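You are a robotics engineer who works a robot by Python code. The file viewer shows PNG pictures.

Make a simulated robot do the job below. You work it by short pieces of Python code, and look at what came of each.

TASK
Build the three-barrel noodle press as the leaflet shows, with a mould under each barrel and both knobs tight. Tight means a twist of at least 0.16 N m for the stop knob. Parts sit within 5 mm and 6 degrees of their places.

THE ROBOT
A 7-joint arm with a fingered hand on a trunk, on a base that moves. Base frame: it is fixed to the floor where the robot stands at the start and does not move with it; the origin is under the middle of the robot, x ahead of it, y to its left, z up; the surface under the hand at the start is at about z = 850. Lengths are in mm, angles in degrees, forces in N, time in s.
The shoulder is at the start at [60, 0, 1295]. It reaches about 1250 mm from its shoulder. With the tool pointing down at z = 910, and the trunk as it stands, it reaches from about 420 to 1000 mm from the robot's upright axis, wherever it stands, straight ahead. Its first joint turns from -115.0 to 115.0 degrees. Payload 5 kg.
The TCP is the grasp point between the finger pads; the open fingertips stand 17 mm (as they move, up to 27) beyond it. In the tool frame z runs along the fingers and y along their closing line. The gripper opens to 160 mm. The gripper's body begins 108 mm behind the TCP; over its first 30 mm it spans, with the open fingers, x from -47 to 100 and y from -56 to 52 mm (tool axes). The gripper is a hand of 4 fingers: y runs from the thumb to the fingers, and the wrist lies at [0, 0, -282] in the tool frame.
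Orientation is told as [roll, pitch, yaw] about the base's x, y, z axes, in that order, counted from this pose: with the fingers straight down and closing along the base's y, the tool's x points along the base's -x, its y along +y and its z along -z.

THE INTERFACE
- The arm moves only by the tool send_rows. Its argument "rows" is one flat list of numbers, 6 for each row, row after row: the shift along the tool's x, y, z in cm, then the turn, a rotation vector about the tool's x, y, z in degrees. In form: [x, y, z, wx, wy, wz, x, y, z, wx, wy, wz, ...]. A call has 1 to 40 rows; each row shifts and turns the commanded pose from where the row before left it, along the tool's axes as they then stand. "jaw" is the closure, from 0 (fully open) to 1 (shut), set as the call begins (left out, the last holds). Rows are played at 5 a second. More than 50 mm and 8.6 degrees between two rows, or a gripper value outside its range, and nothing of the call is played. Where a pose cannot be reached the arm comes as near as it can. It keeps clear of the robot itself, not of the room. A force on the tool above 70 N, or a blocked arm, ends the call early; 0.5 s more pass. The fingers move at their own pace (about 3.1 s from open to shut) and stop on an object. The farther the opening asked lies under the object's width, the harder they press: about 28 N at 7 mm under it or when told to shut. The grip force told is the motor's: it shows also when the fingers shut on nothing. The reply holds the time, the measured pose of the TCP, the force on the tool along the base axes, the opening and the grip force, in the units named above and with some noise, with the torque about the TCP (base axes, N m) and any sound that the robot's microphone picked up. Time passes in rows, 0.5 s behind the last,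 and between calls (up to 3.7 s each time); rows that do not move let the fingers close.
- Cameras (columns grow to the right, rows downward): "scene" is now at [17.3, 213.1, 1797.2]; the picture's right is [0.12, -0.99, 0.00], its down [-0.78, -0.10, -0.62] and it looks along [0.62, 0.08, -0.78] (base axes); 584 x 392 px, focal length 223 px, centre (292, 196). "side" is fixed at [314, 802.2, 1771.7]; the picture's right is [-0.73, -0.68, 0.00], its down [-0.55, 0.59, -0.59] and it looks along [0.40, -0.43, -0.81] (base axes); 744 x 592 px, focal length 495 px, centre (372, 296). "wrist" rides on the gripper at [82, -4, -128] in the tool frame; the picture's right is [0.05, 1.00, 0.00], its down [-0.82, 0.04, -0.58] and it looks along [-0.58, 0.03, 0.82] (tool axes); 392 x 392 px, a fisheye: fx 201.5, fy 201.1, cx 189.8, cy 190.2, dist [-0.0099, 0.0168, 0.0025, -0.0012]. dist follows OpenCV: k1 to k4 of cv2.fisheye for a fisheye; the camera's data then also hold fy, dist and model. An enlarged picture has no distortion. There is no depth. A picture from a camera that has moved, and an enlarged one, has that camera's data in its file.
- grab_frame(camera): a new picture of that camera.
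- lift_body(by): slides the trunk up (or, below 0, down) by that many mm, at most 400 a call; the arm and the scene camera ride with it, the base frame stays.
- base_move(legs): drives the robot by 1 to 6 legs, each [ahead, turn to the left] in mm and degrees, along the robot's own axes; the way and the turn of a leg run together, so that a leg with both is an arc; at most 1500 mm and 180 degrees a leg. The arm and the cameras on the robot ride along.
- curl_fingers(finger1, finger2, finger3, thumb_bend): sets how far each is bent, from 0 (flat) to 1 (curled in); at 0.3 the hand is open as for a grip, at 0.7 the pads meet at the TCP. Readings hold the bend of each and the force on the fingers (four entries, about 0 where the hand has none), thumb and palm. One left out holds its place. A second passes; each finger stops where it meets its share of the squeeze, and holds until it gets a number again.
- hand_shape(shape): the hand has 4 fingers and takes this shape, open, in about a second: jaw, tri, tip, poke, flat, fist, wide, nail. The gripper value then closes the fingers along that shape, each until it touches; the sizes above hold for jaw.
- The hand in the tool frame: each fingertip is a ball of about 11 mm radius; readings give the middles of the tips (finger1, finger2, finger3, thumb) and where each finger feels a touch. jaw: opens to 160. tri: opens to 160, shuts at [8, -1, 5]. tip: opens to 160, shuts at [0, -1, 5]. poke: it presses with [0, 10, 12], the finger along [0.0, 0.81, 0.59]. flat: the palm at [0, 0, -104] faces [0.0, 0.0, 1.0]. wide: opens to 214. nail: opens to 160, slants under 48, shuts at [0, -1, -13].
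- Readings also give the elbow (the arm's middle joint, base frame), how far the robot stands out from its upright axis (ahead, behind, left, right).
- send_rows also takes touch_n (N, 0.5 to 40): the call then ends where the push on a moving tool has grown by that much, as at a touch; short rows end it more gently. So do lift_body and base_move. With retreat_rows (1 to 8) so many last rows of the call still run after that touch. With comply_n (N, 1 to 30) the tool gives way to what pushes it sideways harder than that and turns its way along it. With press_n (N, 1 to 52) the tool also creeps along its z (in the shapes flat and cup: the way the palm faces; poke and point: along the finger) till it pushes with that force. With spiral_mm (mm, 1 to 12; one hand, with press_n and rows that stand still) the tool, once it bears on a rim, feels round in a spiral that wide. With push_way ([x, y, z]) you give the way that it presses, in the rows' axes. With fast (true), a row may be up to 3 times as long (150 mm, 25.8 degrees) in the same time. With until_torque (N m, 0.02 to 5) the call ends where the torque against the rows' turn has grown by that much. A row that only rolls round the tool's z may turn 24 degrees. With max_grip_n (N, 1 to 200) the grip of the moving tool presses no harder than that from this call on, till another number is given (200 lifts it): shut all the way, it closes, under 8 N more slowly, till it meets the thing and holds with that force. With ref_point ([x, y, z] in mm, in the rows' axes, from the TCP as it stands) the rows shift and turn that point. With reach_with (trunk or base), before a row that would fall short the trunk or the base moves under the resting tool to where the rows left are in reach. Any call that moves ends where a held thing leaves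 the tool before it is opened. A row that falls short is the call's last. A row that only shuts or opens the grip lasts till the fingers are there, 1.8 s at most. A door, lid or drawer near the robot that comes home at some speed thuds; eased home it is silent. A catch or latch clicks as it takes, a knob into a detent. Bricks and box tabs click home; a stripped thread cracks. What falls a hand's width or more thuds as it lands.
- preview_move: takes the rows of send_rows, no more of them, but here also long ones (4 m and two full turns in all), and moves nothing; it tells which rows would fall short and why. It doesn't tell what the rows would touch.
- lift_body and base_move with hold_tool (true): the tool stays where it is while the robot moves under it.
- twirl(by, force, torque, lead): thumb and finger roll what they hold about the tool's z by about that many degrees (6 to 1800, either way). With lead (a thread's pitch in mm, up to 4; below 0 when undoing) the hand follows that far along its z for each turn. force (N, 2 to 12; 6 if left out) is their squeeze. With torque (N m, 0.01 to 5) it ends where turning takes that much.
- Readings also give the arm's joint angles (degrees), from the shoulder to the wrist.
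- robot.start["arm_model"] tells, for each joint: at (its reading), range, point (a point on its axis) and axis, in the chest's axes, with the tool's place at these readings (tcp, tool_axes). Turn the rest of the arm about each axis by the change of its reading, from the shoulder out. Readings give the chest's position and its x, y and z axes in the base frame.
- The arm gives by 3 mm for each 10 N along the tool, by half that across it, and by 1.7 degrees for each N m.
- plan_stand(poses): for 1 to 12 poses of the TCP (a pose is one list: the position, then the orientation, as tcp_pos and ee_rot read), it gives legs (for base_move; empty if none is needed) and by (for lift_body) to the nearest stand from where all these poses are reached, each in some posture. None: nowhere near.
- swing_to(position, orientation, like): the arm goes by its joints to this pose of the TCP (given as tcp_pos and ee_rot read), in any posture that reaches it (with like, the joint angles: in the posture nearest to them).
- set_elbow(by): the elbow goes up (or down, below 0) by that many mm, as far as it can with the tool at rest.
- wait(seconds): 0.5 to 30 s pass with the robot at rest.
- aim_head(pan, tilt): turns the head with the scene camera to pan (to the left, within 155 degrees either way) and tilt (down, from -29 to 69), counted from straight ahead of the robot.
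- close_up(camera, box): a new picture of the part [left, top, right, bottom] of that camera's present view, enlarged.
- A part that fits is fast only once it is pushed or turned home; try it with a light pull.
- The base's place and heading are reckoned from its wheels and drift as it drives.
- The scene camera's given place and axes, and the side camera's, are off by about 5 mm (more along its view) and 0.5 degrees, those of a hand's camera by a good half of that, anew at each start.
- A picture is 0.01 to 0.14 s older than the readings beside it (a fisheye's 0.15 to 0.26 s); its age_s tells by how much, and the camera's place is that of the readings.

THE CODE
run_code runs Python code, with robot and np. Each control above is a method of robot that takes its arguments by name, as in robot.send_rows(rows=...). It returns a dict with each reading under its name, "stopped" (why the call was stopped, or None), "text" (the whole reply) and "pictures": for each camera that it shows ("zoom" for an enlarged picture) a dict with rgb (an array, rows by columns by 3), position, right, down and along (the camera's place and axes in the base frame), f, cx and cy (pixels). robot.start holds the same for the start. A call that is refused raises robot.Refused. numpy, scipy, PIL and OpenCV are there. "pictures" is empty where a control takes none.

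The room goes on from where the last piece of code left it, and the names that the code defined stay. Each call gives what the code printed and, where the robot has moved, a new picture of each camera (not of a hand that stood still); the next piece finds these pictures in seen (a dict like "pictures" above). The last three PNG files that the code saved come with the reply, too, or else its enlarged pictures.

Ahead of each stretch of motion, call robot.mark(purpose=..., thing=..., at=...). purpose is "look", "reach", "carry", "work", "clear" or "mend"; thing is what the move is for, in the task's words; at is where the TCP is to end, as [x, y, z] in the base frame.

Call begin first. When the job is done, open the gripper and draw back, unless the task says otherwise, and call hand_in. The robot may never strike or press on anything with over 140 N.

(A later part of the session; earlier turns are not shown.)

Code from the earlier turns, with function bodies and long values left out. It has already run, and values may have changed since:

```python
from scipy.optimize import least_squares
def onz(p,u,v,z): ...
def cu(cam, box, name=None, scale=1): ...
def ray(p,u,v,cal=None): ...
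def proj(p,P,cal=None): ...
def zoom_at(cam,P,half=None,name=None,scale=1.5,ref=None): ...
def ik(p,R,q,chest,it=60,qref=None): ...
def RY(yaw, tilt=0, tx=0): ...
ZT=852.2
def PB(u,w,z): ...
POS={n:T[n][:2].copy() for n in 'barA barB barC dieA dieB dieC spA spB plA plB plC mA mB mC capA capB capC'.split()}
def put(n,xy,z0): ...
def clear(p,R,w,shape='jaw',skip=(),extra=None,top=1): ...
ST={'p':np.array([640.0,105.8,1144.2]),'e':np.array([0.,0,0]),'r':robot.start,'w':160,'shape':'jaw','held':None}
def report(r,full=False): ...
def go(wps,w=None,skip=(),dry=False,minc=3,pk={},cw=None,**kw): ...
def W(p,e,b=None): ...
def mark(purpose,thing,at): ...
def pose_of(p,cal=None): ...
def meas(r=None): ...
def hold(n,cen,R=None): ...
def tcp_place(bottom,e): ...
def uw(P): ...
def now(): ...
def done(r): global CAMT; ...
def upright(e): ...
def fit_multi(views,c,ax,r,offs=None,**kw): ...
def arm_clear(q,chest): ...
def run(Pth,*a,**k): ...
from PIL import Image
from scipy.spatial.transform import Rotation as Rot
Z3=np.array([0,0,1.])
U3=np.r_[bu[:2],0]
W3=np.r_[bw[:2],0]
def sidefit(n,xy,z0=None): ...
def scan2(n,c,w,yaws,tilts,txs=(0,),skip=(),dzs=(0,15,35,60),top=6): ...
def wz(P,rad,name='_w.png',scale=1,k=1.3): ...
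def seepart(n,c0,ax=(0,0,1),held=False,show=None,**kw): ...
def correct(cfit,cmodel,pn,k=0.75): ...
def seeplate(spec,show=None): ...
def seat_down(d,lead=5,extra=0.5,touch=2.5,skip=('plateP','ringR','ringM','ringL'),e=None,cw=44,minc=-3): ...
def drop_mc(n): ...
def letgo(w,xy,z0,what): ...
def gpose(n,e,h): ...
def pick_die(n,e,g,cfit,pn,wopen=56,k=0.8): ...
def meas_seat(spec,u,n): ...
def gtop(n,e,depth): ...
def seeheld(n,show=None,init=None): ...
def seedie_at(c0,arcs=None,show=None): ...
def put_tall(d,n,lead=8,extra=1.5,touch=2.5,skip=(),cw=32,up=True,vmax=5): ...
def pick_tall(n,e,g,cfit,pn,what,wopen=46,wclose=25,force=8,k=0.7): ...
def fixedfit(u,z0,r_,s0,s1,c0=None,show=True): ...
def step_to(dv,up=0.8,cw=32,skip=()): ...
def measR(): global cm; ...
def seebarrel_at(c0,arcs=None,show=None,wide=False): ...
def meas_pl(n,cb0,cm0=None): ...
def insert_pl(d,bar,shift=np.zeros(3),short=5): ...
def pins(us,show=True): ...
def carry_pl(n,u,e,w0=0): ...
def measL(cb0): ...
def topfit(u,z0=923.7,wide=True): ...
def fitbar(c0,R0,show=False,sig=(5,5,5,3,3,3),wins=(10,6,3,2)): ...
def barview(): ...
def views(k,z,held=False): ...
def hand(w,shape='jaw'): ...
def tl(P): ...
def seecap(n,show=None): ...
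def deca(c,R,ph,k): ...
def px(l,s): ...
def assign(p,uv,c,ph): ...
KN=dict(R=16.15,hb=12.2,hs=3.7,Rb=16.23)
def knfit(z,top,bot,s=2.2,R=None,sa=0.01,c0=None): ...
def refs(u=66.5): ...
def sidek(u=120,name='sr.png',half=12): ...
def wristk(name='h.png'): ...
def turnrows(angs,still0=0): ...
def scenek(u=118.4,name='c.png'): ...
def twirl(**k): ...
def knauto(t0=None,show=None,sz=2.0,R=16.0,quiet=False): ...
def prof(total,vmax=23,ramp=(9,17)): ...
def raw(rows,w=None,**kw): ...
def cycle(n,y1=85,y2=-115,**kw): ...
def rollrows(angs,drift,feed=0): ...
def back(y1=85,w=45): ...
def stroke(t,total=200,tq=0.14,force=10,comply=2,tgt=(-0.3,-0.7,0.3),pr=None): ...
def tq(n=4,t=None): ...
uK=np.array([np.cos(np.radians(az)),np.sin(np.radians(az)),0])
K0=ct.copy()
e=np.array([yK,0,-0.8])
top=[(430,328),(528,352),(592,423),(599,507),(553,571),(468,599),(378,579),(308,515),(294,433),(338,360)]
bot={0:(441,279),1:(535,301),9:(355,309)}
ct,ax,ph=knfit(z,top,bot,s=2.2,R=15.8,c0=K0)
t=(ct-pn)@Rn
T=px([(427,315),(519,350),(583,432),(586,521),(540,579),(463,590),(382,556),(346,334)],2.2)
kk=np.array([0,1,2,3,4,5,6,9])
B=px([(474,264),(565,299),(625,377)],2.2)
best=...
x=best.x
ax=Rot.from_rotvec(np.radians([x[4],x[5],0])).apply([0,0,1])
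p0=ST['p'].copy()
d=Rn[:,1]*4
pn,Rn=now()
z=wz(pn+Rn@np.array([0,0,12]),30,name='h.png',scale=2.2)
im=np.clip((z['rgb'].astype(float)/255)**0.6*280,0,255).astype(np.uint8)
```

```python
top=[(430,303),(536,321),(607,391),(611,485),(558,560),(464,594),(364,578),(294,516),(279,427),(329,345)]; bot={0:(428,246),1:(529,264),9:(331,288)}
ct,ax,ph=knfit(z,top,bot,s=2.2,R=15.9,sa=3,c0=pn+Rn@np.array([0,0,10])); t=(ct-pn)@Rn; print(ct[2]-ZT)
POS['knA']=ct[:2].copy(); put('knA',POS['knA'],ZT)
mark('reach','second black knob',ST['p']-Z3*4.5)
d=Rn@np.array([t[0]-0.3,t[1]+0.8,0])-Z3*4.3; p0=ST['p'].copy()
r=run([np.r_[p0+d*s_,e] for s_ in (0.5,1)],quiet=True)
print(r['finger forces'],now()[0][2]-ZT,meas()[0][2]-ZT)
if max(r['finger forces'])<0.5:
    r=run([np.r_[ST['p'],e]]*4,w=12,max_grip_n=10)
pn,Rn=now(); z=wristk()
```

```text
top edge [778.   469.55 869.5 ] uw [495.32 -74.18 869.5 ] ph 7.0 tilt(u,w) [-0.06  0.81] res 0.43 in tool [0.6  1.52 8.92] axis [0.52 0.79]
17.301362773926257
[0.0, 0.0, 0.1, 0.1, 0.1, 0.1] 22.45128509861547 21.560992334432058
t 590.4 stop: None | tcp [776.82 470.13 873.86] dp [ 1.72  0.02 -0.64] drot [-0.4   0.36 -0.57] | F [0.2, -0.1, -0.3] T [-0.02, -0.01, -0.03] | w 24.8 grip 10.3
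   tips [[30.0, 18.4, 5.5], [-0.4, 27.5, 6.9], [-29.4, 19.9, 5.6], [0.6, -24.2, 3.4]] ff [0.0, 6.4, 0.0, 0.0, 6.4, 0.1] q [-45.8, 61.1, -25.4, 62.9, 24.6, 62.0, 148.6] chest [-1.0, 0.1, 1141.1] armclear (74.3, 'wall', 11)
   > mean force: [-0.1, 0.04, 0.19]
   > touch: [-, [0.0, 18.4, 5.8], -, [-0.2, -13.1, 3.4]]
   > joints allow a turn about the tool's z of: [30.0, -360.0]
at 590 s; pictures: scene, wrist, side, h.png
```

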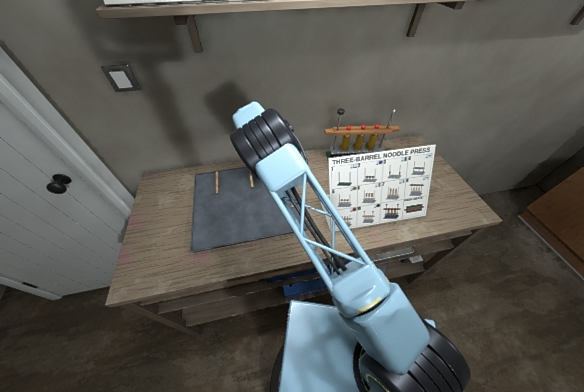

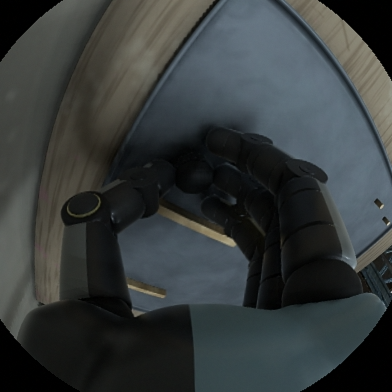

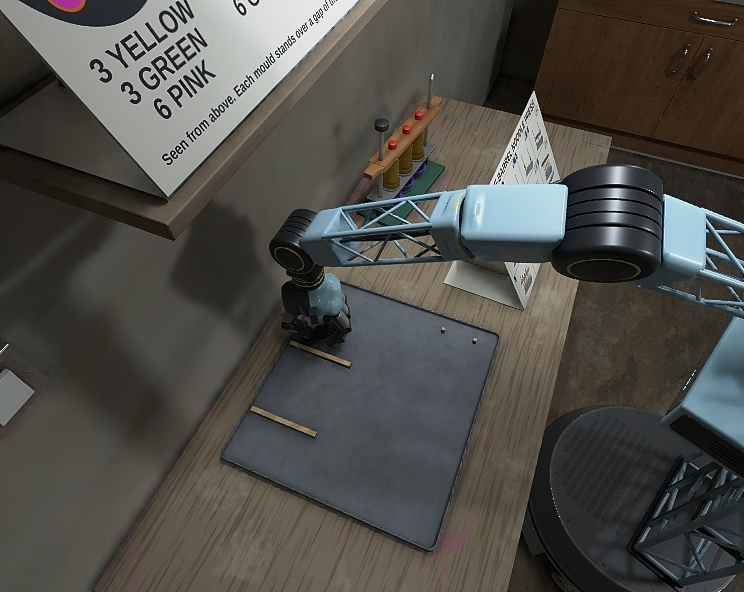

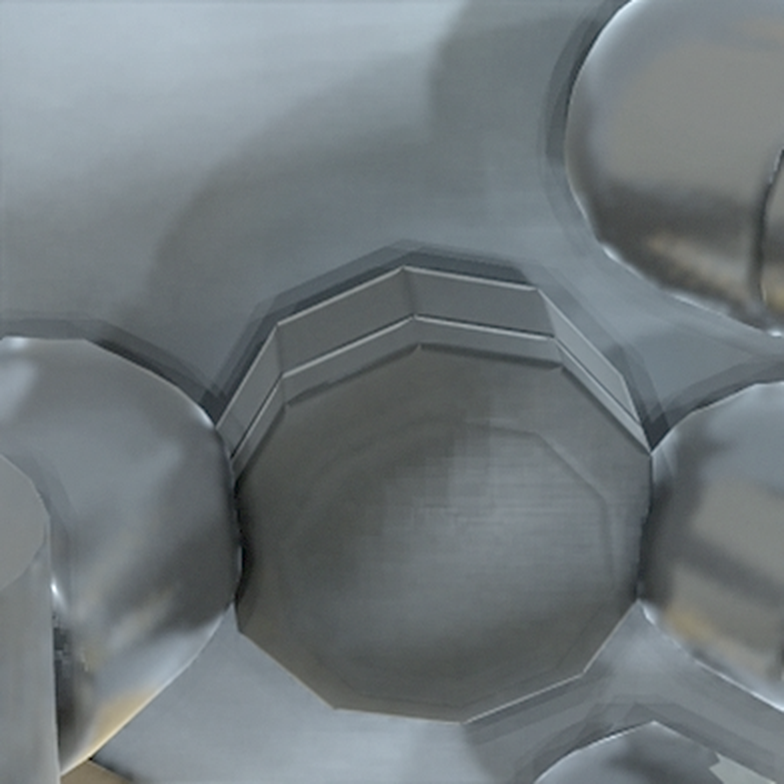

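```python
hold('knA',np.r_[POS['knA'],ZT])
mark('carry','second black knob onto the right rod',PB(-118.4,0,1140))
z0=meas()[0].copy(); r=robot.lift_body(by=45); done(r); ST['p']=ST['p']+Z3*45; report(r)
pn,Rn=now(); z=wristk(); zs=zoom_at('side',pn-Z3*10,half=24,name='sr.png')
```

```text
t 591.6 stop: None | tcp [775.92 471.59 918.16] dp [ 0.83  1.48 -1.34] drot [-0.4   0.36 -0.57] | F [-0.8, 0.7, 0.7] T [0.02, 0.0, 0.01] | w 24.8 grip 10.2
   tips [[30.2, 17.7, 4.5], [0.5, 26.2, 7.5], [-29.5, 18.8, 3.5], [0.6, -24.2, 3.4]] ff [0.1, 6.8, 0.1, 0.0, 6.8, 0.0] q [-46.0, 61.2, -25.7, 63.0, 24.9, 62.0, 148.5] chest [0.6, 0.5, 1184.8] armclear (73.2, 'wall', 13)
   > touch: [-, [-0.3, 18.1, 6.0], -, [-0.2, -12.8, 3.5]]
at 592 s; pictures: scene, wrist, side, h.png, sr.png
```

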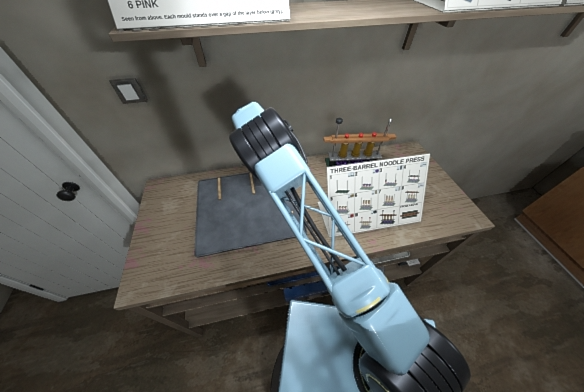

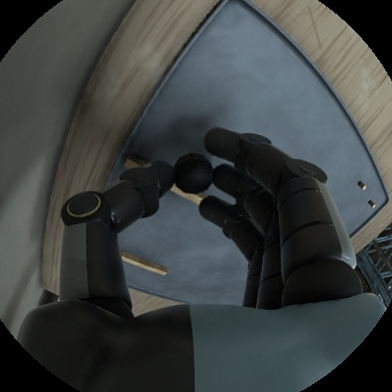

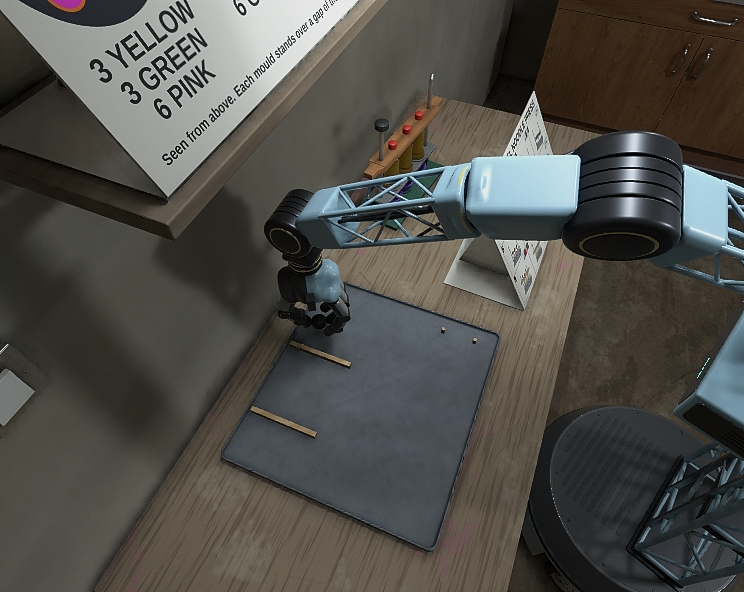

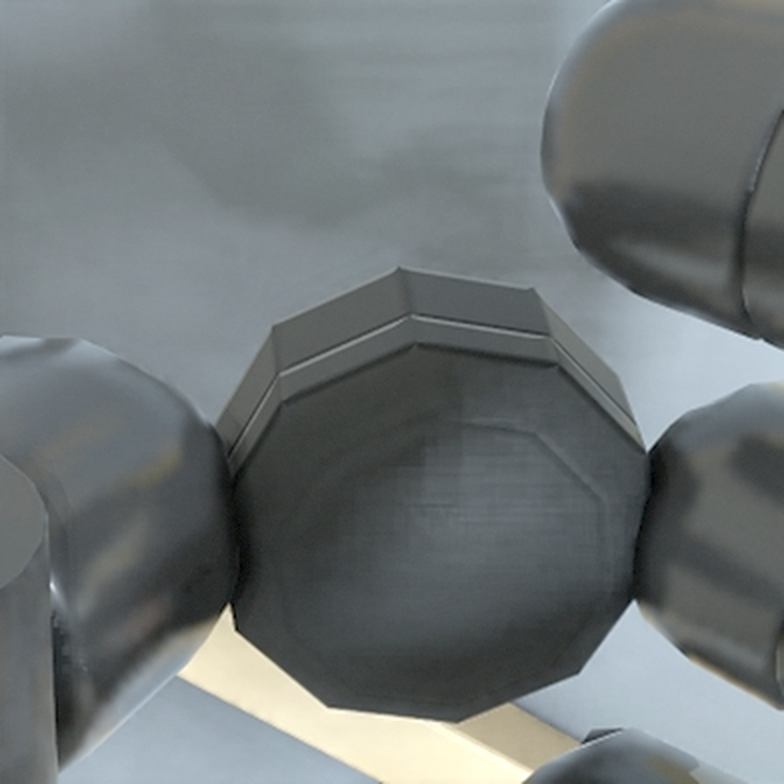

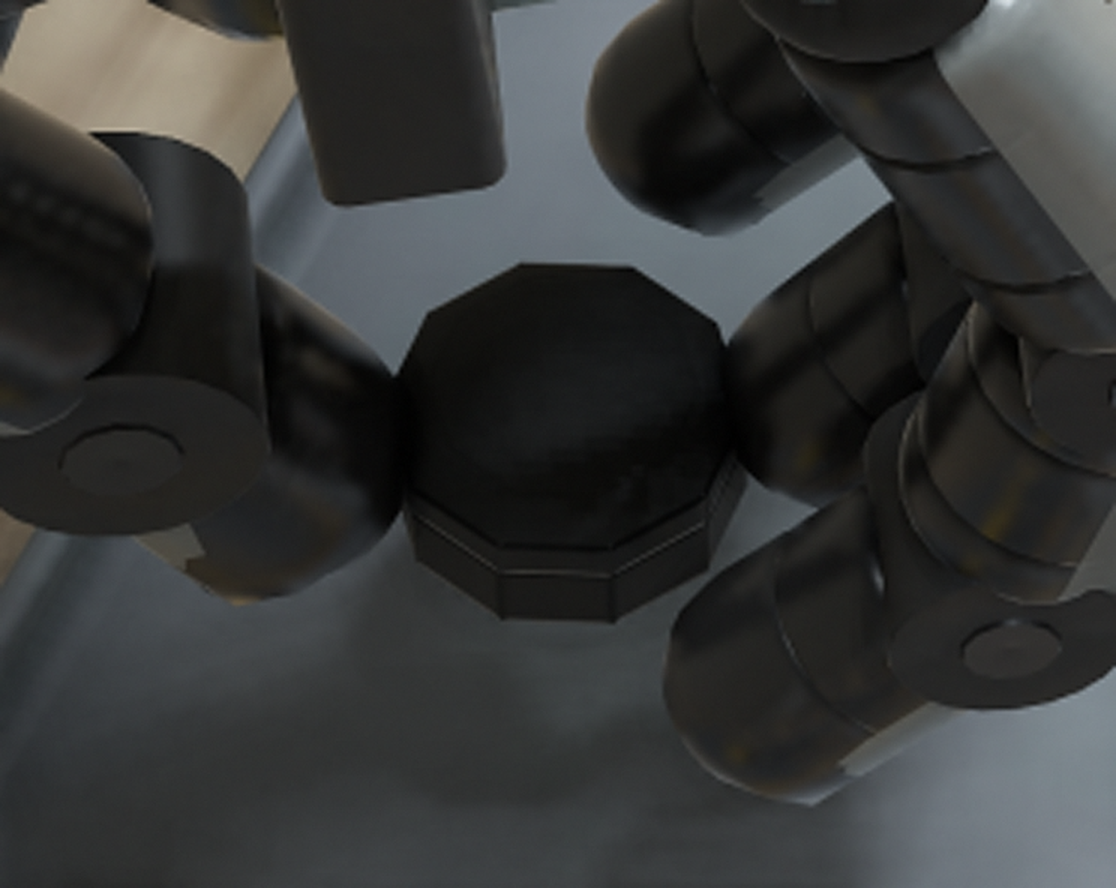

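```python
top=[(415,345),(558,364),(647,456),(581,672),(459,722),(328,706),(235,628),(281,403)]; bot={0:(400,267),1:(534,289),7:(273,327),2:(620,373)}
ct,ax,ph=knfit(z,top,bot,s=2,R=15.9,sa=10,c0=pn+Rn@np.array([0,2,3])); t=(ct-pn)@Rn
ST['hax']=Rn.T@ax; ST['hb']=t-ST['hax']*17.5; print(ST['hb'])
for y in (-140,-120,-100,-78,-60):
    eN=upright(np.array([y,0,0.])); eN[0]=y
    P=tcp_place(PB(-118.4,0,1128.5),eN); q=np.array(ST['r']['joint angles'],float)
    for s_ in np.linspace(0,1,12)[1:]: q,er=ik(ST['p']*(1-s_)+P*s_,RY(*(ST['e']*(1-s_)+eN*s_)),q,ST['r']['chest position'])
    print(y,eN.round(1),P.round(1),q.round(0),round(er,4),arm_clear(q,ST['r']['chest position']),clear(P,RY(*eN),30,'jaw',skip=('rodR',),top=2))
```

```text
top edge [775.28 468.26 913.78] uw [494.59 -77.1  913.78] ph 7.0 tilt(u,w) [-2.2  -1.97] res 0.66 in tool [-0.92  2.74  5.32] axis [0.4 4.3]
[-1.04  1.42 22.77]
-140 [-140.    -0.4   -4.3] [ 972.1 -114.  1151.1] [  2.  57. -13.  38.   8.  82.  40.] 0.0 (16.1, 'brh1', 11) [(24.9, 'brh1', [0.0, 0.0, -282.0]), (29.7, 'shelf', [0.0, 0.0, -282.0])]
-120 [-120.    -0.4   -4.3] [ 971.1 -114.6 1151.1] [ 4. 55. -8. 40.  5. 80. 21.] 0.0 (15.0, 'brh1', 11) [(22.4, 'brh1', [0.0, 0.0, -282.0]), (29.7, 'shelf', [0.0, 0.0, -282.0])]
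-100 [-100.    -0.4   -4.3] [ 970.5 -115.5 1151.1] [ 6. 55. -3. 41.  3. 80.  2.] 0.0 (13.9, 'brh1', 11) [(19.1, 'brh1', [0.0, 0.0, -282.0]), (29.7, 'shelf', [0.0, 0.0, -282.0])]
-78 [-78.   -0.4  -4.3] [ 970.2 -116.7 1151.1] [  9.  55.   3.  40.  -0.  81. -19.] 0.0 (13.6, 'brh1', 11) [(15.7, 'brh1', [0.0, 0.0, -282.0]), (29.7, 'shelf', [0.0, 0.0, -282.0])]
-60 [-60.   -0.4  -4.3] [ 970.2 -117.7 1151.1] [ 11.  56.   7.  38.  -3.  82. -37.] 0.0 (14.0, 'brh1', 12) [(13.7, 'brh1', [0.0, 0.0, -282.0]), (29.7, 'shelf', [0.0, 0.0, -282.0])]
at 592 s; pictures: none, as the robot has not moved
```

```python
eN=np.array([-100,-0.4,-4.3]); xa=RY(-100)[:,0]
hN=tcp_place(PB(-118.4,0,1128.8)-xa*27,eN)
wpsN=[W(ST['p']+np.array([-30,-35,85]),[-198,0,-2],50),W(PB(290,-130,1088),[-160,0,-3],90),W(PB(-120,-125,1105),[-108,-0.4,-4.3],70),W(hN-W3*35-Z3*2,eN,22),W(hN,eN)]
r=go(wpsN,cw=26,pk=dict(vmax=45,acc=9,wmax=8.3),minc=6,still=1)
if r:
    pn,Rn=now(); z=wz(pn+Rn@np.array([10,0,14]),28,name='h.png',scale=2.2)
    zs=sidek(-128); zc=scenek(-128)
```

```text
rows 24 hand [(2.6, 'rodR', 21, [36.0, 22.0, 18.0]), (42.0, 'stick1', 0, [-36.0, 22.0, 18.0]), (48.5, 'knL', 12, [30.0, 55.0, -46.0]), (51.5, 'wall', 1, [88.0, -4.0, -140.0])] arm (12.8, 'brh1', 12) q_end [ 7. 55. -5. 41.  4. 80. -1.] j7 -1 147 ikerr 0.0
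NOT RUN: clearance
at 592 s; pictures: scene, wrist, side
```

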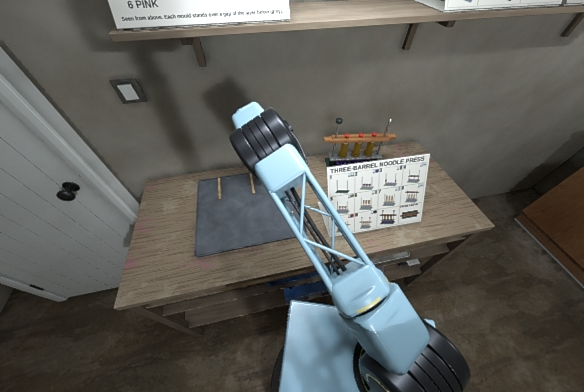

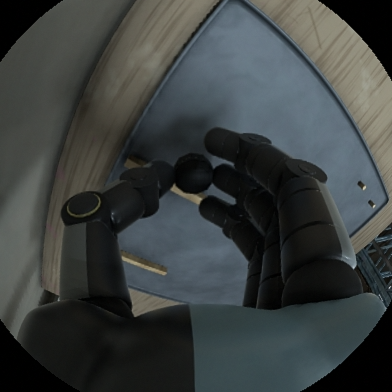

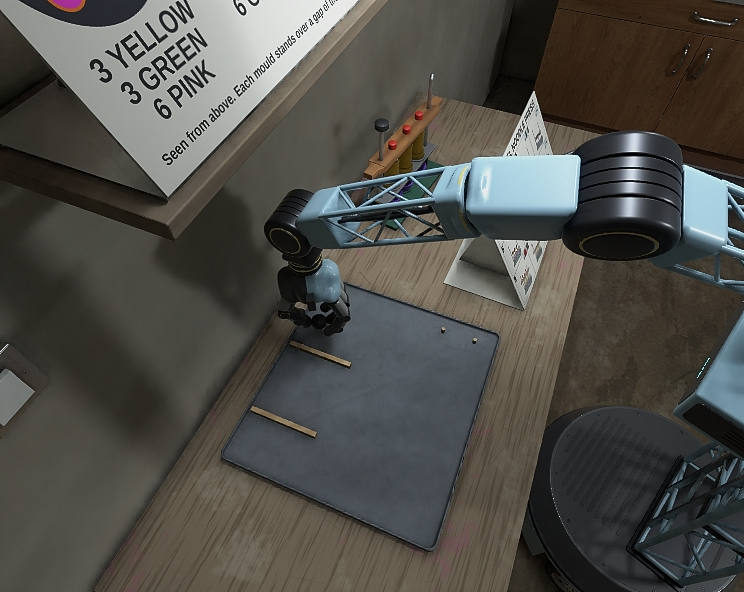

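```python
wpsN=[W(ST['p']+np.array([-30,-35,85]),[-198,0,-2],50),W(PB(290,-130,1088),[-160,0,-3],90),W(PB(-135,-135,1120),[-108,-0.4,-4.3],60),W(hN-W3*45-U3*16+Z3*1,eN,22),W(hN,eN)]
r=go(wpsN,cw=26,pk=dict(vmax=45,acc=9,wmax=8.3),minc=4.5,still=1)
if r:
    pn,Rn=now(); z=wz(pn+Rn@np.array([10,0,14]),28,name='h.png',scale=2.2)
    zs=sidek(-128); zc=scenek(-128)
```

```text
rows 24 hand [(6.2, 'rodR', 21, [36.0, 22.0, 18.0]), (13.0, 'brh1', 20, [0.0, 0.0, -282.0]), (42.0, 'stick1', 0, [-36.0, 22.0, 18.0]), (51.6, 'wall', 1, [88.0, -4.0, -140.0])] arm (12.3, 'brh1', 12) q_end [ 7. 55. -5. 41.  5. 80. -1.] j7 -2 147 ikerr 0.0
t 597.1 stop: None | tcp [ 962.59 -144.09 1151.17] dp [-3.2  -1.97 -0.23] drot [ 0.03  0.03 -0.37] | F [0.0, -0.2, -0.3] T [0.01, 0.01, 0.03] | w 25.0 grip 10.0
   tips [[29.7, 16.5, 4.0], [0.5, 26.2, 7.5], [-29.5, 18.8, 3.5], [0.6, -24.2, 3.4]] ff [0.0, 7.0, 0.0, 0.1, 6.9, 0.0] q [7.4, 54.8, -4.6, 41.0, 4.2, 79.9, -0.3] chest [0.9, 0.3, 1184.9] armclear (10.5, 'brh1', 12)
   > touch: [-, [-0.5, 18.7, 5.8], -, [0.1, -13.1, 3.6]]
   > joints allow a turn about the tool's z of: [180.0, -180.0]
at 597 s; pictures: scene, wrist, side, h.png, sr.png, c.png
```

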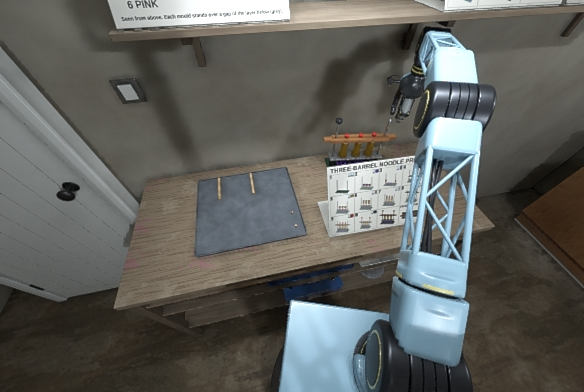

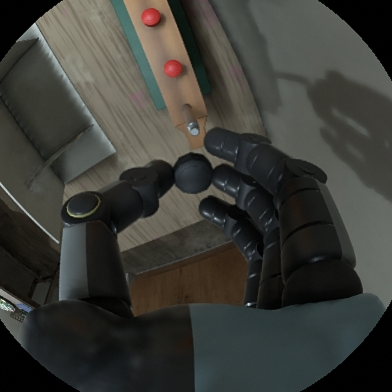

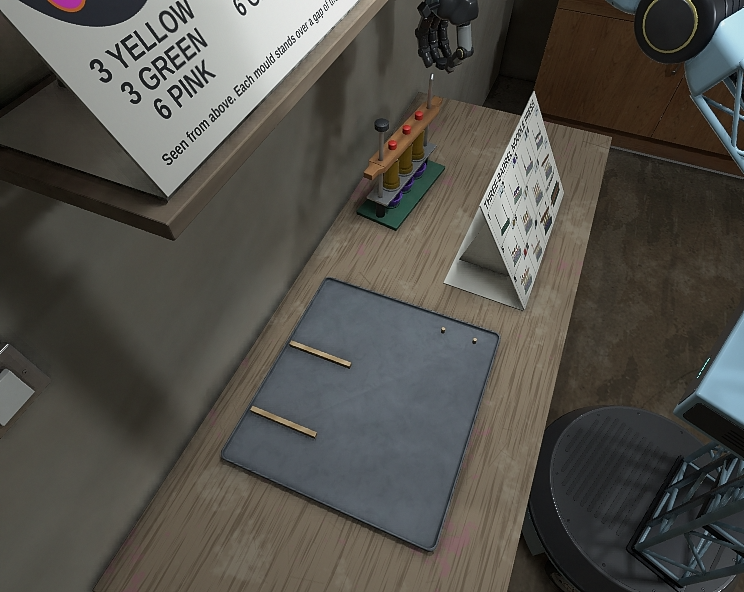

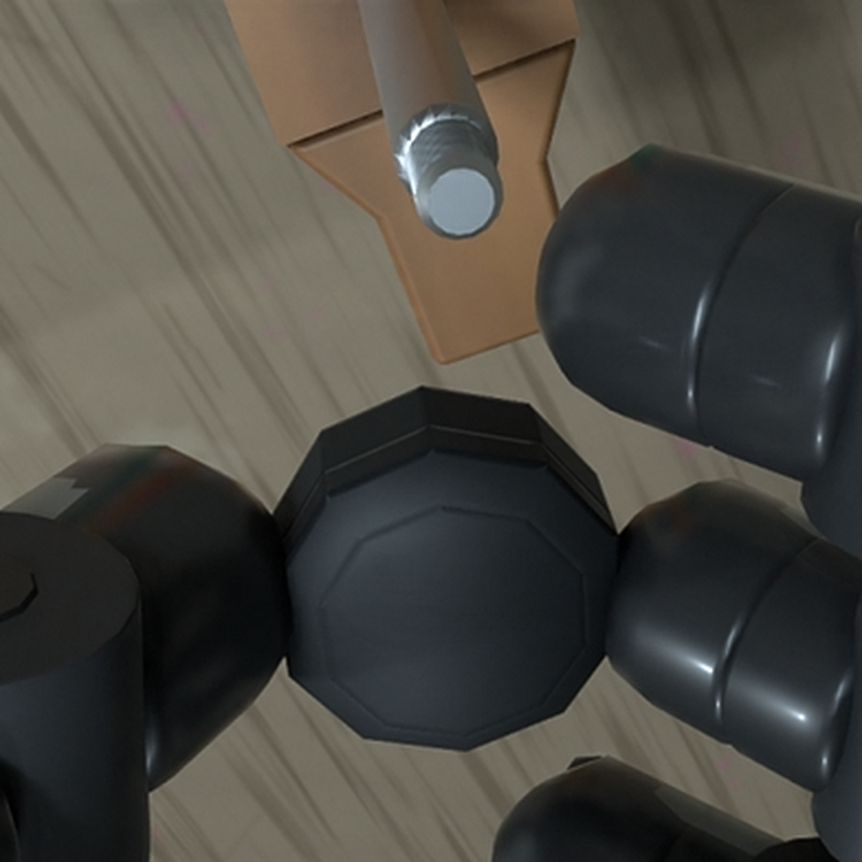

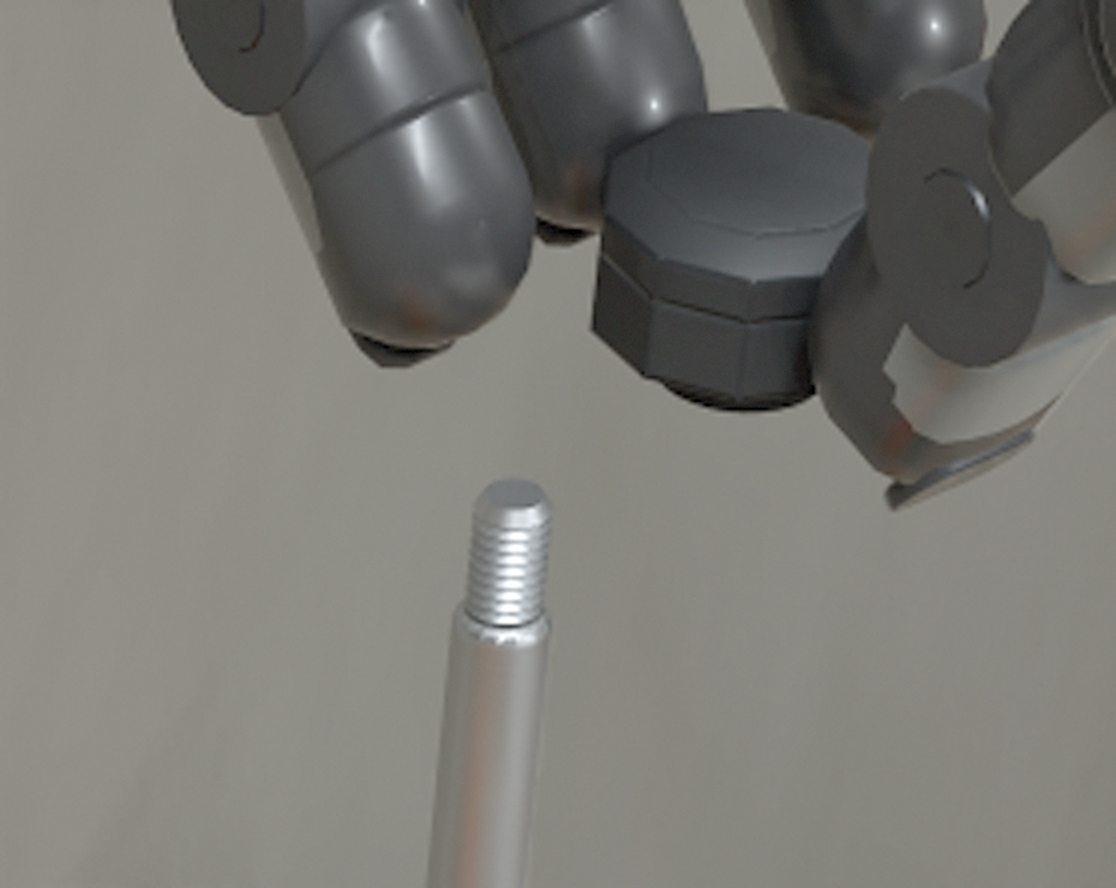

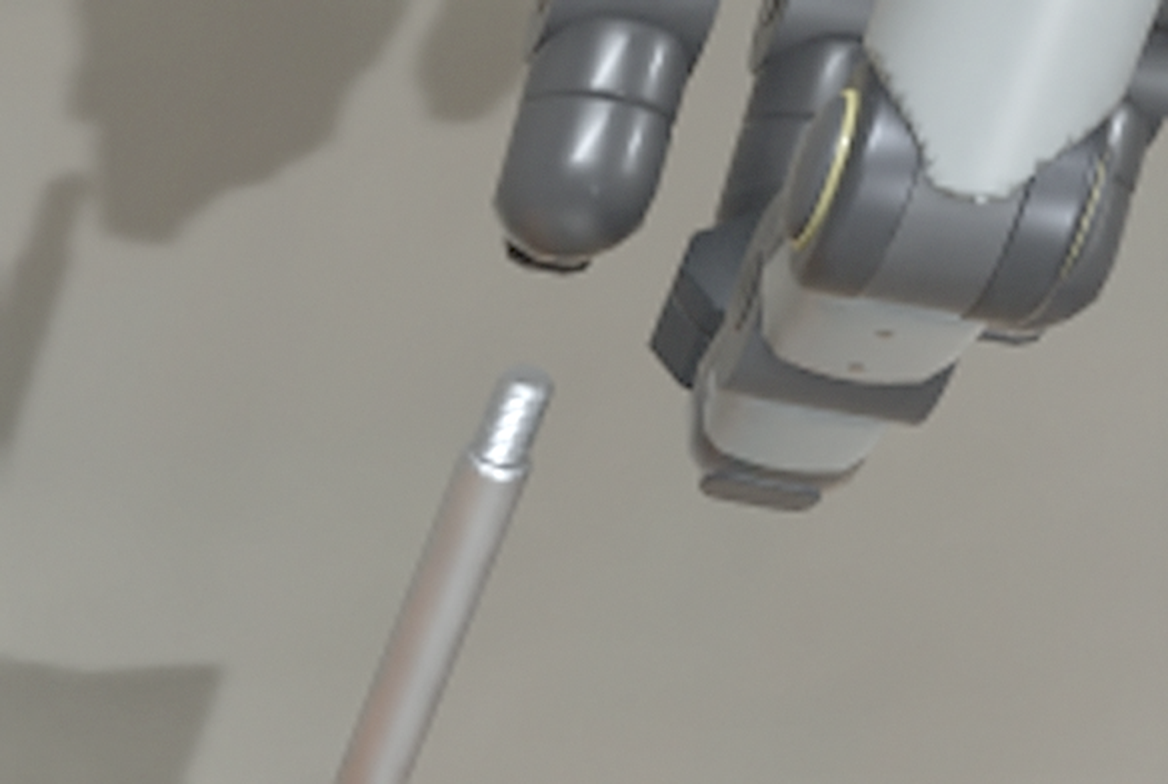

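```python
top=[(433,449),(547,465),(616,538),(564,713),(469,750),(363,736),(288,675),(327,498)]
bot={0:(423,386),1:(529,404),7:(321,430),2:(596,471)}
ck,axk,phk=knfit(z,top,bot,s=2.2,R=15.9,sa=2.0)
ck2,axk2,phk2=knfit(z,top,bot,s=2.2,R=15.9,sa=0.01)
for zz in (1123.4,1125,1126):
    P=onz(z,*px([(462,201)],2.2)[0],zz); print('stud wrist',P.round(2),uw(P))
for nm,pp,zz in (('stud top',(515,493),1125),('shoulder',(503,622),1116)):
    P=onz(zs,*px([pp],1.5)[0],zz); print(nm,P.round(2),uw(P))
print(now()[0],meas()[0],ST['p'],ST['e'],ST['hb'],ST['hax'])
print(KN)
Image.fromarray(np.clip((z['rgb'].astype(float)/255)**0.6*280,0,255).astype(np.uint8)).resize((862,862),Image.LANCZOS).save('a.png')
Image.fromarray(np.clip((zs['rgb'].astype(float)/255)**0.6*280,0,255).astype(np.uint8)).resize((1116,888),Image.LANCZOS).save('b.png')
```

```text
top edge [ 967.75 -143.72 1146.44] uw [-143.51  -10.89 1146.44] ph 17.0 tilt(u,w) [-0.39 -0.46] res 0.48 in tool [-0.65  2.47  4.99] axis [-0.15  4.12]
top edge [ 967.78 -143.77 1146.32] uw [-143.57  -10.87 1146.32] ph 16.9 tilt(u,w) [-0. -0.] res 0.49 in tool [-0.69  2.49  5.11] axis [0.38 4.4 ]
stud wrist [ 974.24 -115.49 1123.4 ] [-117.15    1.11 1123.4 ]
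stud wrist [ 974.13 -114.93 1125.  ] [-116.58    1.12 1125.  ]
stud wrist [ 974.07 -114.58 1126.  ] [-116.23    1.13 1126.  ]
stud top [ 976.09 -120.95 1125.  ] [-122.86    1.84 1125.  ]
shoulder [ 971.34 -114.48 1116.  ] [-115.58   -1.53 1116.  ]
[ 965.07 -142.6  1151.23] [ 962.59 -144.09 1151.17] [ 965.78 -142.12 1151.4 ] [-100.    -0.4   -4.3] [-1.04  1.42 22.77] [ 0.01  0.08 -1.  ]
{'R': 16.15, 'hb': 12.2, 'hs': 3.7, 'Rb': 16.23}
at 597 s; pictures: a.png, b.png
```

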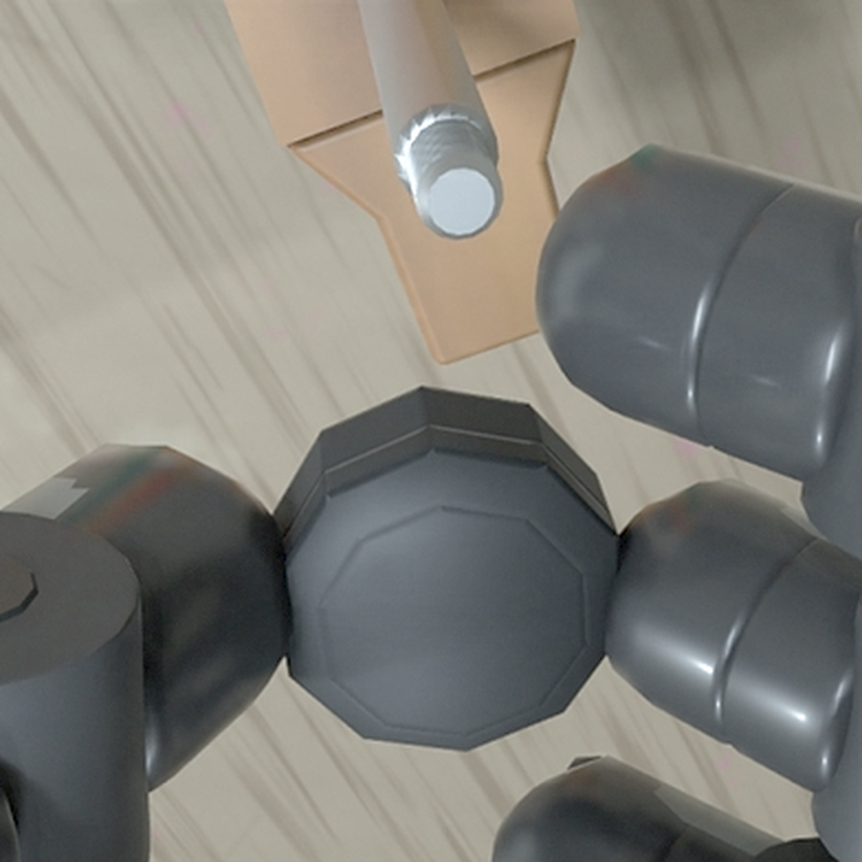

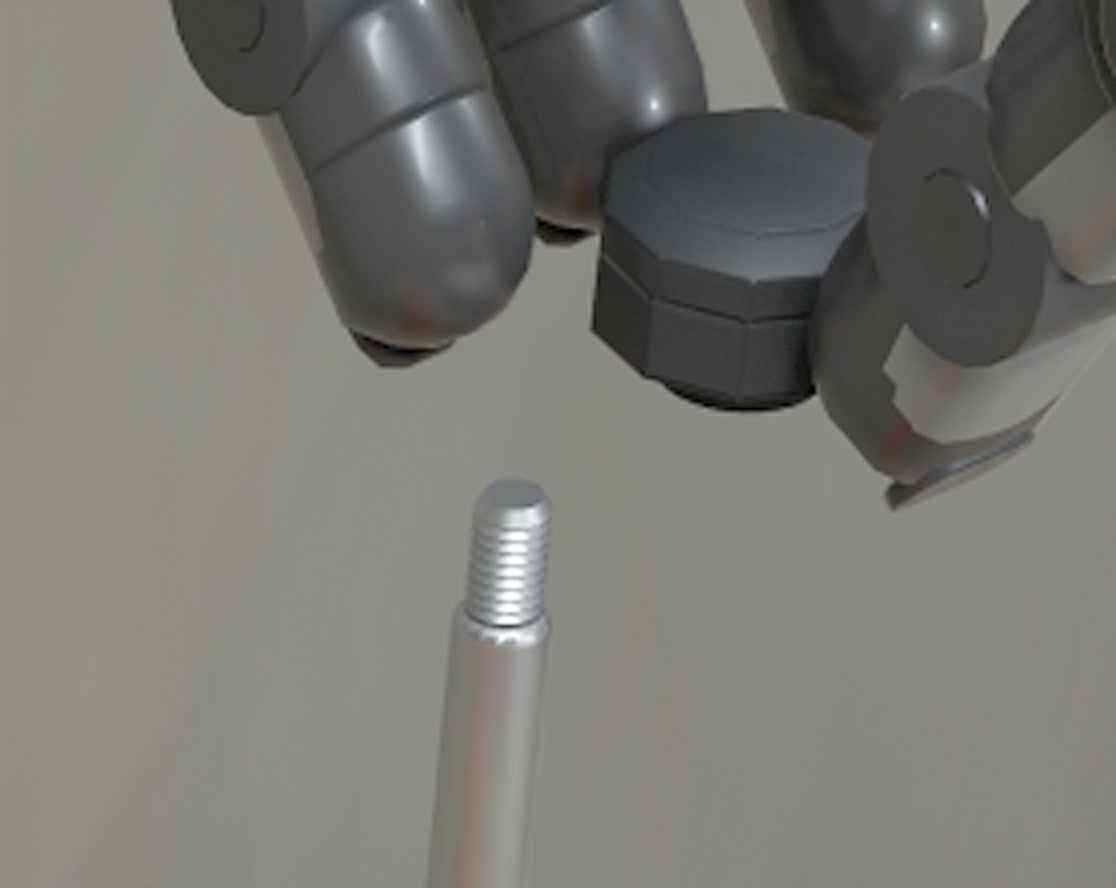

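```python
def toP(uv,s=1.5): return (np.array(uv)+.5)*s-.5
Pt=deca(ck2,15.9,phk2,np.arange(10)); Pb=deca(ck2-[0,0,12.2],16.02,phk2,np.arange(10))
print('top',toP(proj(zs,Pt)).round(0).tolist()); print('bot',toP(proj(zs,Pb)).round(0).tolist())
for zz in (1123,1125,1127,1129):
    P=onz(z,*px([(462,201)],2.2)[0],zz); print(zz,P.round(1),toP(proj(zs,P)).round(0), 'shoulder',toP(proj(zs,P-[0,0,12])).round(0))
cs,_=fit_multi([(z,'c',3.0,0,'all')],np.array([974.1,-114.9,1125]),(0,0,1),10,sa=0.01,sz=3)
print(cs,uw(cs))
```

```text
top [[596.0, 189.0], [590.0, 242.0], [643.0, 289.0], [737.0, 312.0], [834.0, 302.0], [897.0, 264.0], [902.0, 211.0], [847.0, 165.0], [755.0, 142.0], [659.0, 151.0]]
bot [[583.0, 307.0], [576.0, 360.0], [630.0, 408.0], [723.0, 431.0], [820.0, 421.0], [883.0, 382.0], [888.0, 329.0], [834.0, 282.0], [741.0, 260.0], [646.0, 269.0]]
1123 [ 974.3 -115.6 1123. ] [[494. 540.]] shoulder [[483. 653.]]
1125 [ 974.1 -114.9 1125. ] [[492. 525.]] shoulder [[481. 638.]]
1127 [ 974.  -114.2 1127. ] [[491. 509.]] shoulder [[480. 622.]]
1129 [ 973.9 -113.5 1129. ] [[489. 493.]] shoulder [[478. 607.]]
code47:19: RuntimeWarning: invalid value encountered in divide
  p=v[0]; P,Tn,On=geom(v,x); uv=proj(p,P); t=proj(p,Tn)-uv; n=np.c_[t[:,1],-t[:,0]]; n/=np.linalg.norm(n,axis=1)[:,None]; n*=np.sign((n*(proj(p,On)-uv)).sum(1))[:,None]
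Traceback (most recent call last):
  File "code264", line 7, in <module>
    cs,_=fit_multi([(z,'c',3.0,0,'all')],np.array([974.1,-114.9,1125]),(0,0,1),10,sa=0.01,sz=3)
         ~~~~~~~~~^^^^^^^^^^^^^^^^^^^^^^^^^^^^^^^^^^^^^^^^^^^^^^^^^^^^^^^^^^^^^^^^^^^^^^^^^^^^^
  File "code57", line 7, in fit_multi
    with contextlib.redirect_stdout(b): res=fit_cyl(views,np.array(c)+d,ax,r,**kw)
                                            ~~~~~~~^^^^^^^^^^^^^^^^^^^^^^^^^^^^^^^
  File "code47", line 25, in fit_cyl
    res=f(x); sd=np.sqrt(np.diag(np.linalg.inv(s.jac.T@s.jac)))
                                 ~~~~~~~~~~~~~^^^^^^^^^^^^^^^
numpy.linalg.LinAlgError: Singular matrix
at 597 s; pictures: none, as the robot has not moved
```

```python
STUD=np.array([973.85,-115.15,1125.0])
d=np.r_[STUD[:2]-ck2[:2],-1.0]
tgt=ST['p']+d
mark('carry','right knob onto the right rod',tgt-[0,0,8])
r=go([W(tgt,ST['e'])],skip=('rodR',),pk=dict(vmax=12,acc=6),still=2)
print(now()[0],meas()[0],ST['p'])
zs=sidek(-118.4,'b.png')
z=cu('wrist',[155,130,225,200]); Image.fromarray(np.clip((z['rgb'].astype(float)/255)**0.6*280,0,255).astype(np.uint8)).resize((862,862),Image.LANCZOS).save('a.png')
```

```text
rows 5 hand [(12.6, 'brh1', 0, [0.0, 0.0, -282.0])] arm (13.0, 'brh1', 11) q_end [ 6. 55. -5. 41.  4. 80.  1.] j7 0 1 ikerr 0.0
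t 598.7 stop: None | tcp [ 970.07 -116.31 1149.38] dp [-1.79 -2.82 -1.02] drot [ 0.02 -0.07 -0.38] | F [-0.1, -0.1, -0.8] T [0.03, 0.0, 0.0] | w 25.0 grip 9.8
   tips [[29.7, 16.5, 4.0], [0.5, 26.2, 7.5], [-29.5, 18.8, 3.5], [0.6, -24.2, 3.4]] ff [0.1, 6.9, 0.0, 0.1, 6.8, 0.0] q [5.6, 55.3, -4.6, 40.1, 4.1, 80.2, 1.5] chest [0.8, 0.2, 1184.9] armclear (12.1, 'brh1', 11)
   > mean force: [-0.16, -0.12, -0.14]
   > touch: [-, [0.0, 18.2, 6.2], -, [0.4, -13.9, 3.9]]
   > joints allow a turn about the tool's z of: [180.0, -180.0]
[ 970.73 -114.44 1151.02] [ 970.07 -116.31 1149.38] [ 971.86 -113.49 1150.4 ]
at 599 s; pictures: scene, wrist, side, b.png, a.png
```

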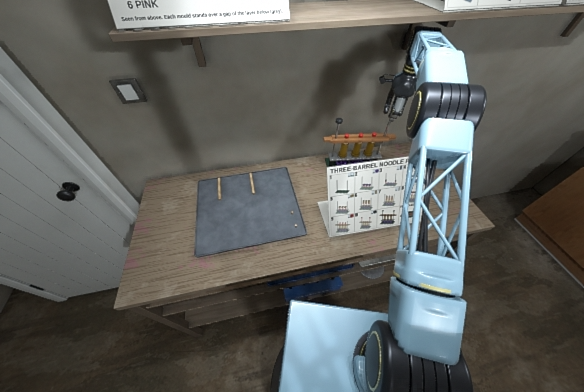

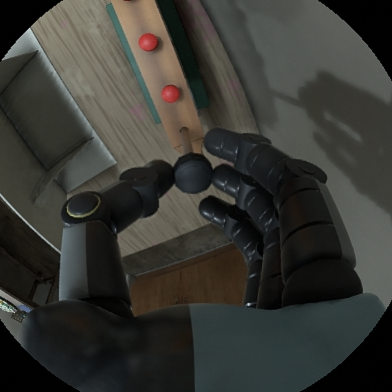

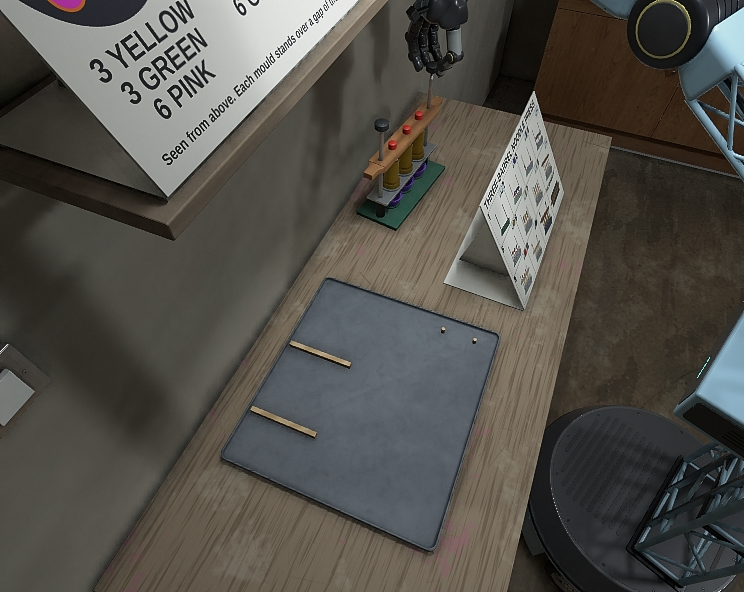

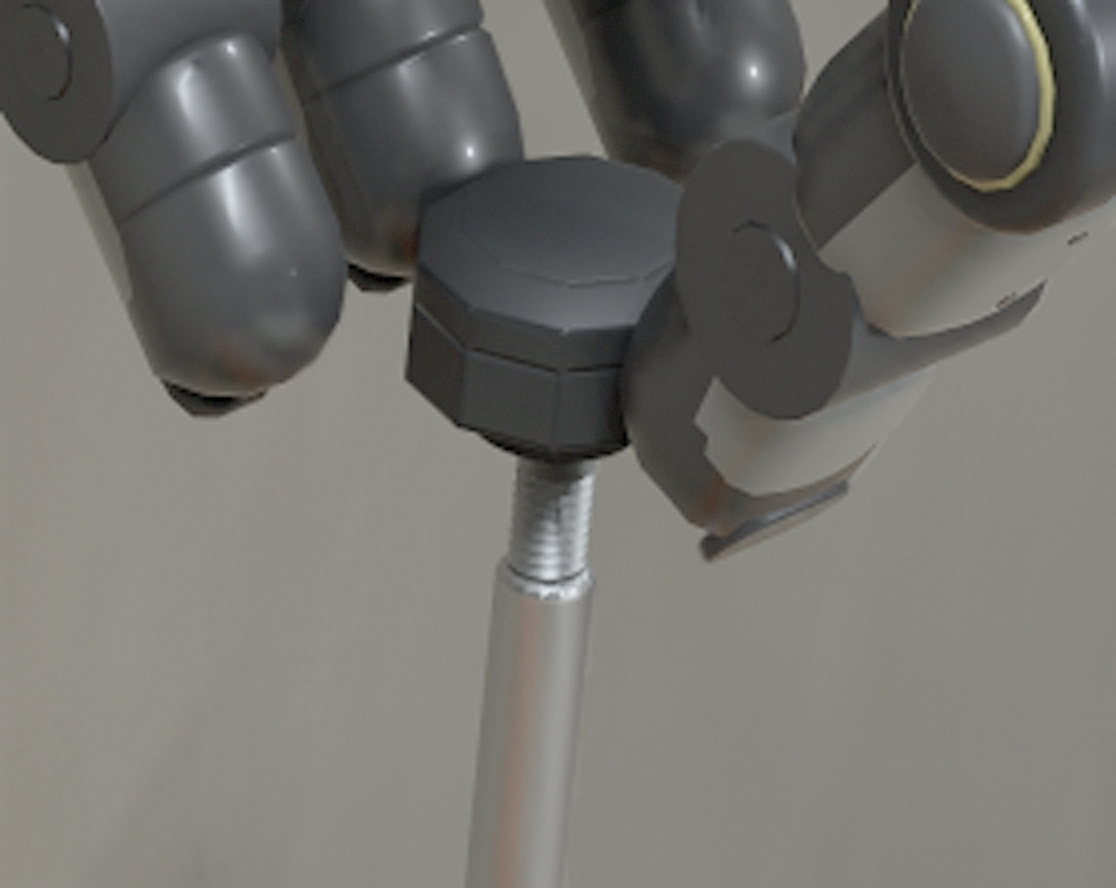

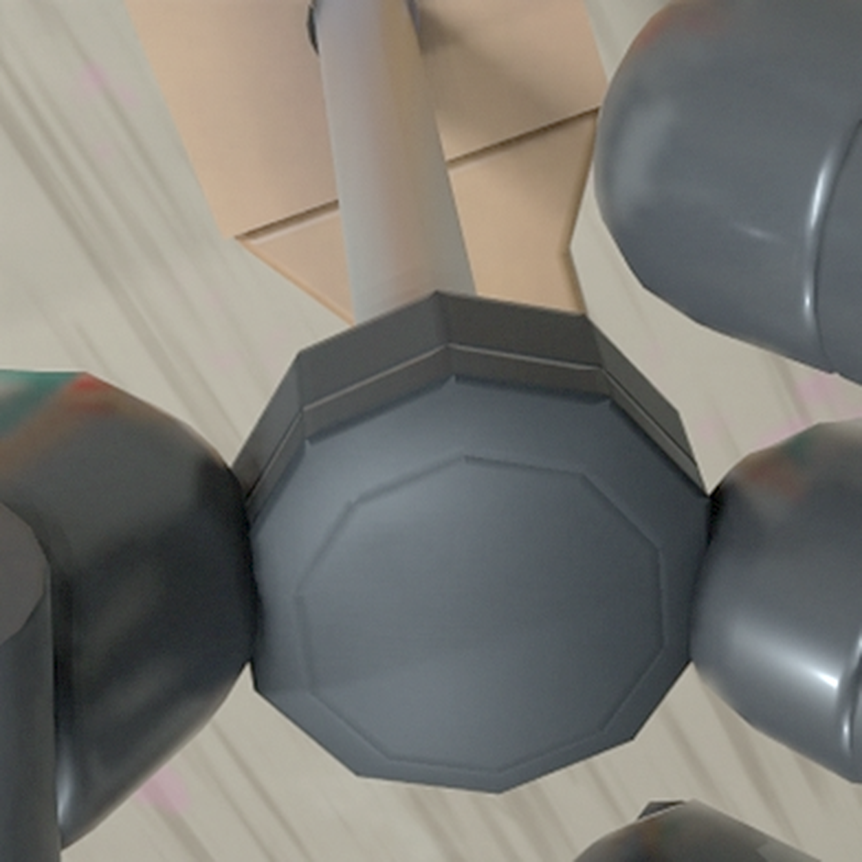

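```python
top=[(455,376),(610,402),(706,503),(635,740),(499,792),(358,777),(255,688),(309,443)]
bot={0:(437,292),1:(587,316),7:(300,353),2:(678,411)}
ck3,axk3,phk3=knfit(z,top,bot,s=2.2,R=15.9,sa=0.01,c0=np.array([973.5,-115,1146.]))
# rod plane from the wrist
rod=[((318+414)/2,20),((340+447)/2,180),((353+472)/2,285)]
def plane_off(p,pts,s,P):
    o=pose_of(p)[1]; out=[]
    for u,v in px(pts,s):
        _,d=ray(p,u,v); n=np.cross(d,[0,0,1.]); n/=np.linalg.norm(n); out.append(round(float((P-o)@n),2))
    return n.round(2),out
print('wrist: knob off rod plane',plane_off(z,rod,2.2,ck3))
Pb=deca(ck3-[0,0,12.2],16.02,phk3,np.arange(10)); print('side bot pred',toP(proj(zs,Pb)).round(0).tolist())
print('side pred hub axis',toP(proj(zs,[ck3-[0,0,k] for k in (17.7,25,32,34)])).round(0).tolist())
```

```text
top edge [ 973.45 -115.87 1145.68] uw [-117.36    0.27 1145.68] ph 16.6 tilt(u,w) [-0. -0.] res 0.46 in tool [-0.96  2.52  5.54] axis [0.46 4.33]
wrist: knob off rod plane (array([-1.  , -0.03,  0.  ]), [-0.75, -0.78, -0.72])
side bot pred [[405.0, 358.0], [397.0, 412.0], [450.0, 461.0], [543.0, 485.0], [641.0, 475.0], [706.0, 435.0], [712.0, 381.0], [659.0, 333.0], [567.0, 310.0], [470.0, 319.0]]
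side pred hub axis [[550.0, 449.0], [543.0, 519.0], [536.0, 585.0], [534.0, 603.0]]
at 599 s; pictures: none, as the robot has not moved
```

```python
p0=ST['p']+[-0.7,0.35,0]; e=ST['e'].copy()
rowsP=np.array([np.r_[p0-[0,0,dz],e] for dz in (0.8,2.5,4.5,6.5,8,9.2,10.2,11.2,12.2)])
r=run(rowsP,touch_n=2)
print(now()[0],meas()[0],ST['p'])
zs=sidek(-118.4,'b.png')
z=wristk('a.png')
t,x,k=knauto([-0.9,2.5,5.3],R=15.9)
```

```text
t 600.9 stop: stopped in row 9: the force on the tool changed by as much as was asked; the commanded pose now lies on the row's line, as far along as the tool got | tcp [ 969.75 -114.7  1140.98] dp [-1. -1. -1.] drot [ 0.03  0.03 -0.37] | F [-0.5, 0.2, -1.4] T [0.02, 0.0, 0.01] | w 25.3 grip 9.9
   tips [[29.7, 16.5, 4.0], [0.5, 26.2, 7.5], [-29.5, 18.8, 3.5], [0.3, -24.0, 3.2]] ff [0.0, 6.7, 0.0, 0.0, 7.4, 0.0] q [5.5, 55.3, -4.6, 41.4, 4.1, 79.0, 1.5] chest [0.8, 0.3, 1184.8] armclear (22.7, 'brh1', 11)
   > touch: [-, [0.0, 17.7, 5.6], -, [-0.8, -13.4, 3.6]]
   > joints allow a turn about the tool's z of: [180.0, -180.0]
   > stopped in row 9: the force on the tool changed by as much as was asked; the commanded pose now lies on the row's line, as far along as the tool got
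[ 971.41 -114.51 1140.2 ] [ 969.75 -114.7  1140.98] [ 970.75 -113.7  1141.98]
knob in tool [-0.74  2.08  4.92] world [-117.19    0.54 1135.44] ph 16.8 inl 118 120
at 601 s; pictures: scene, wrist, side, b.png, a.png
```

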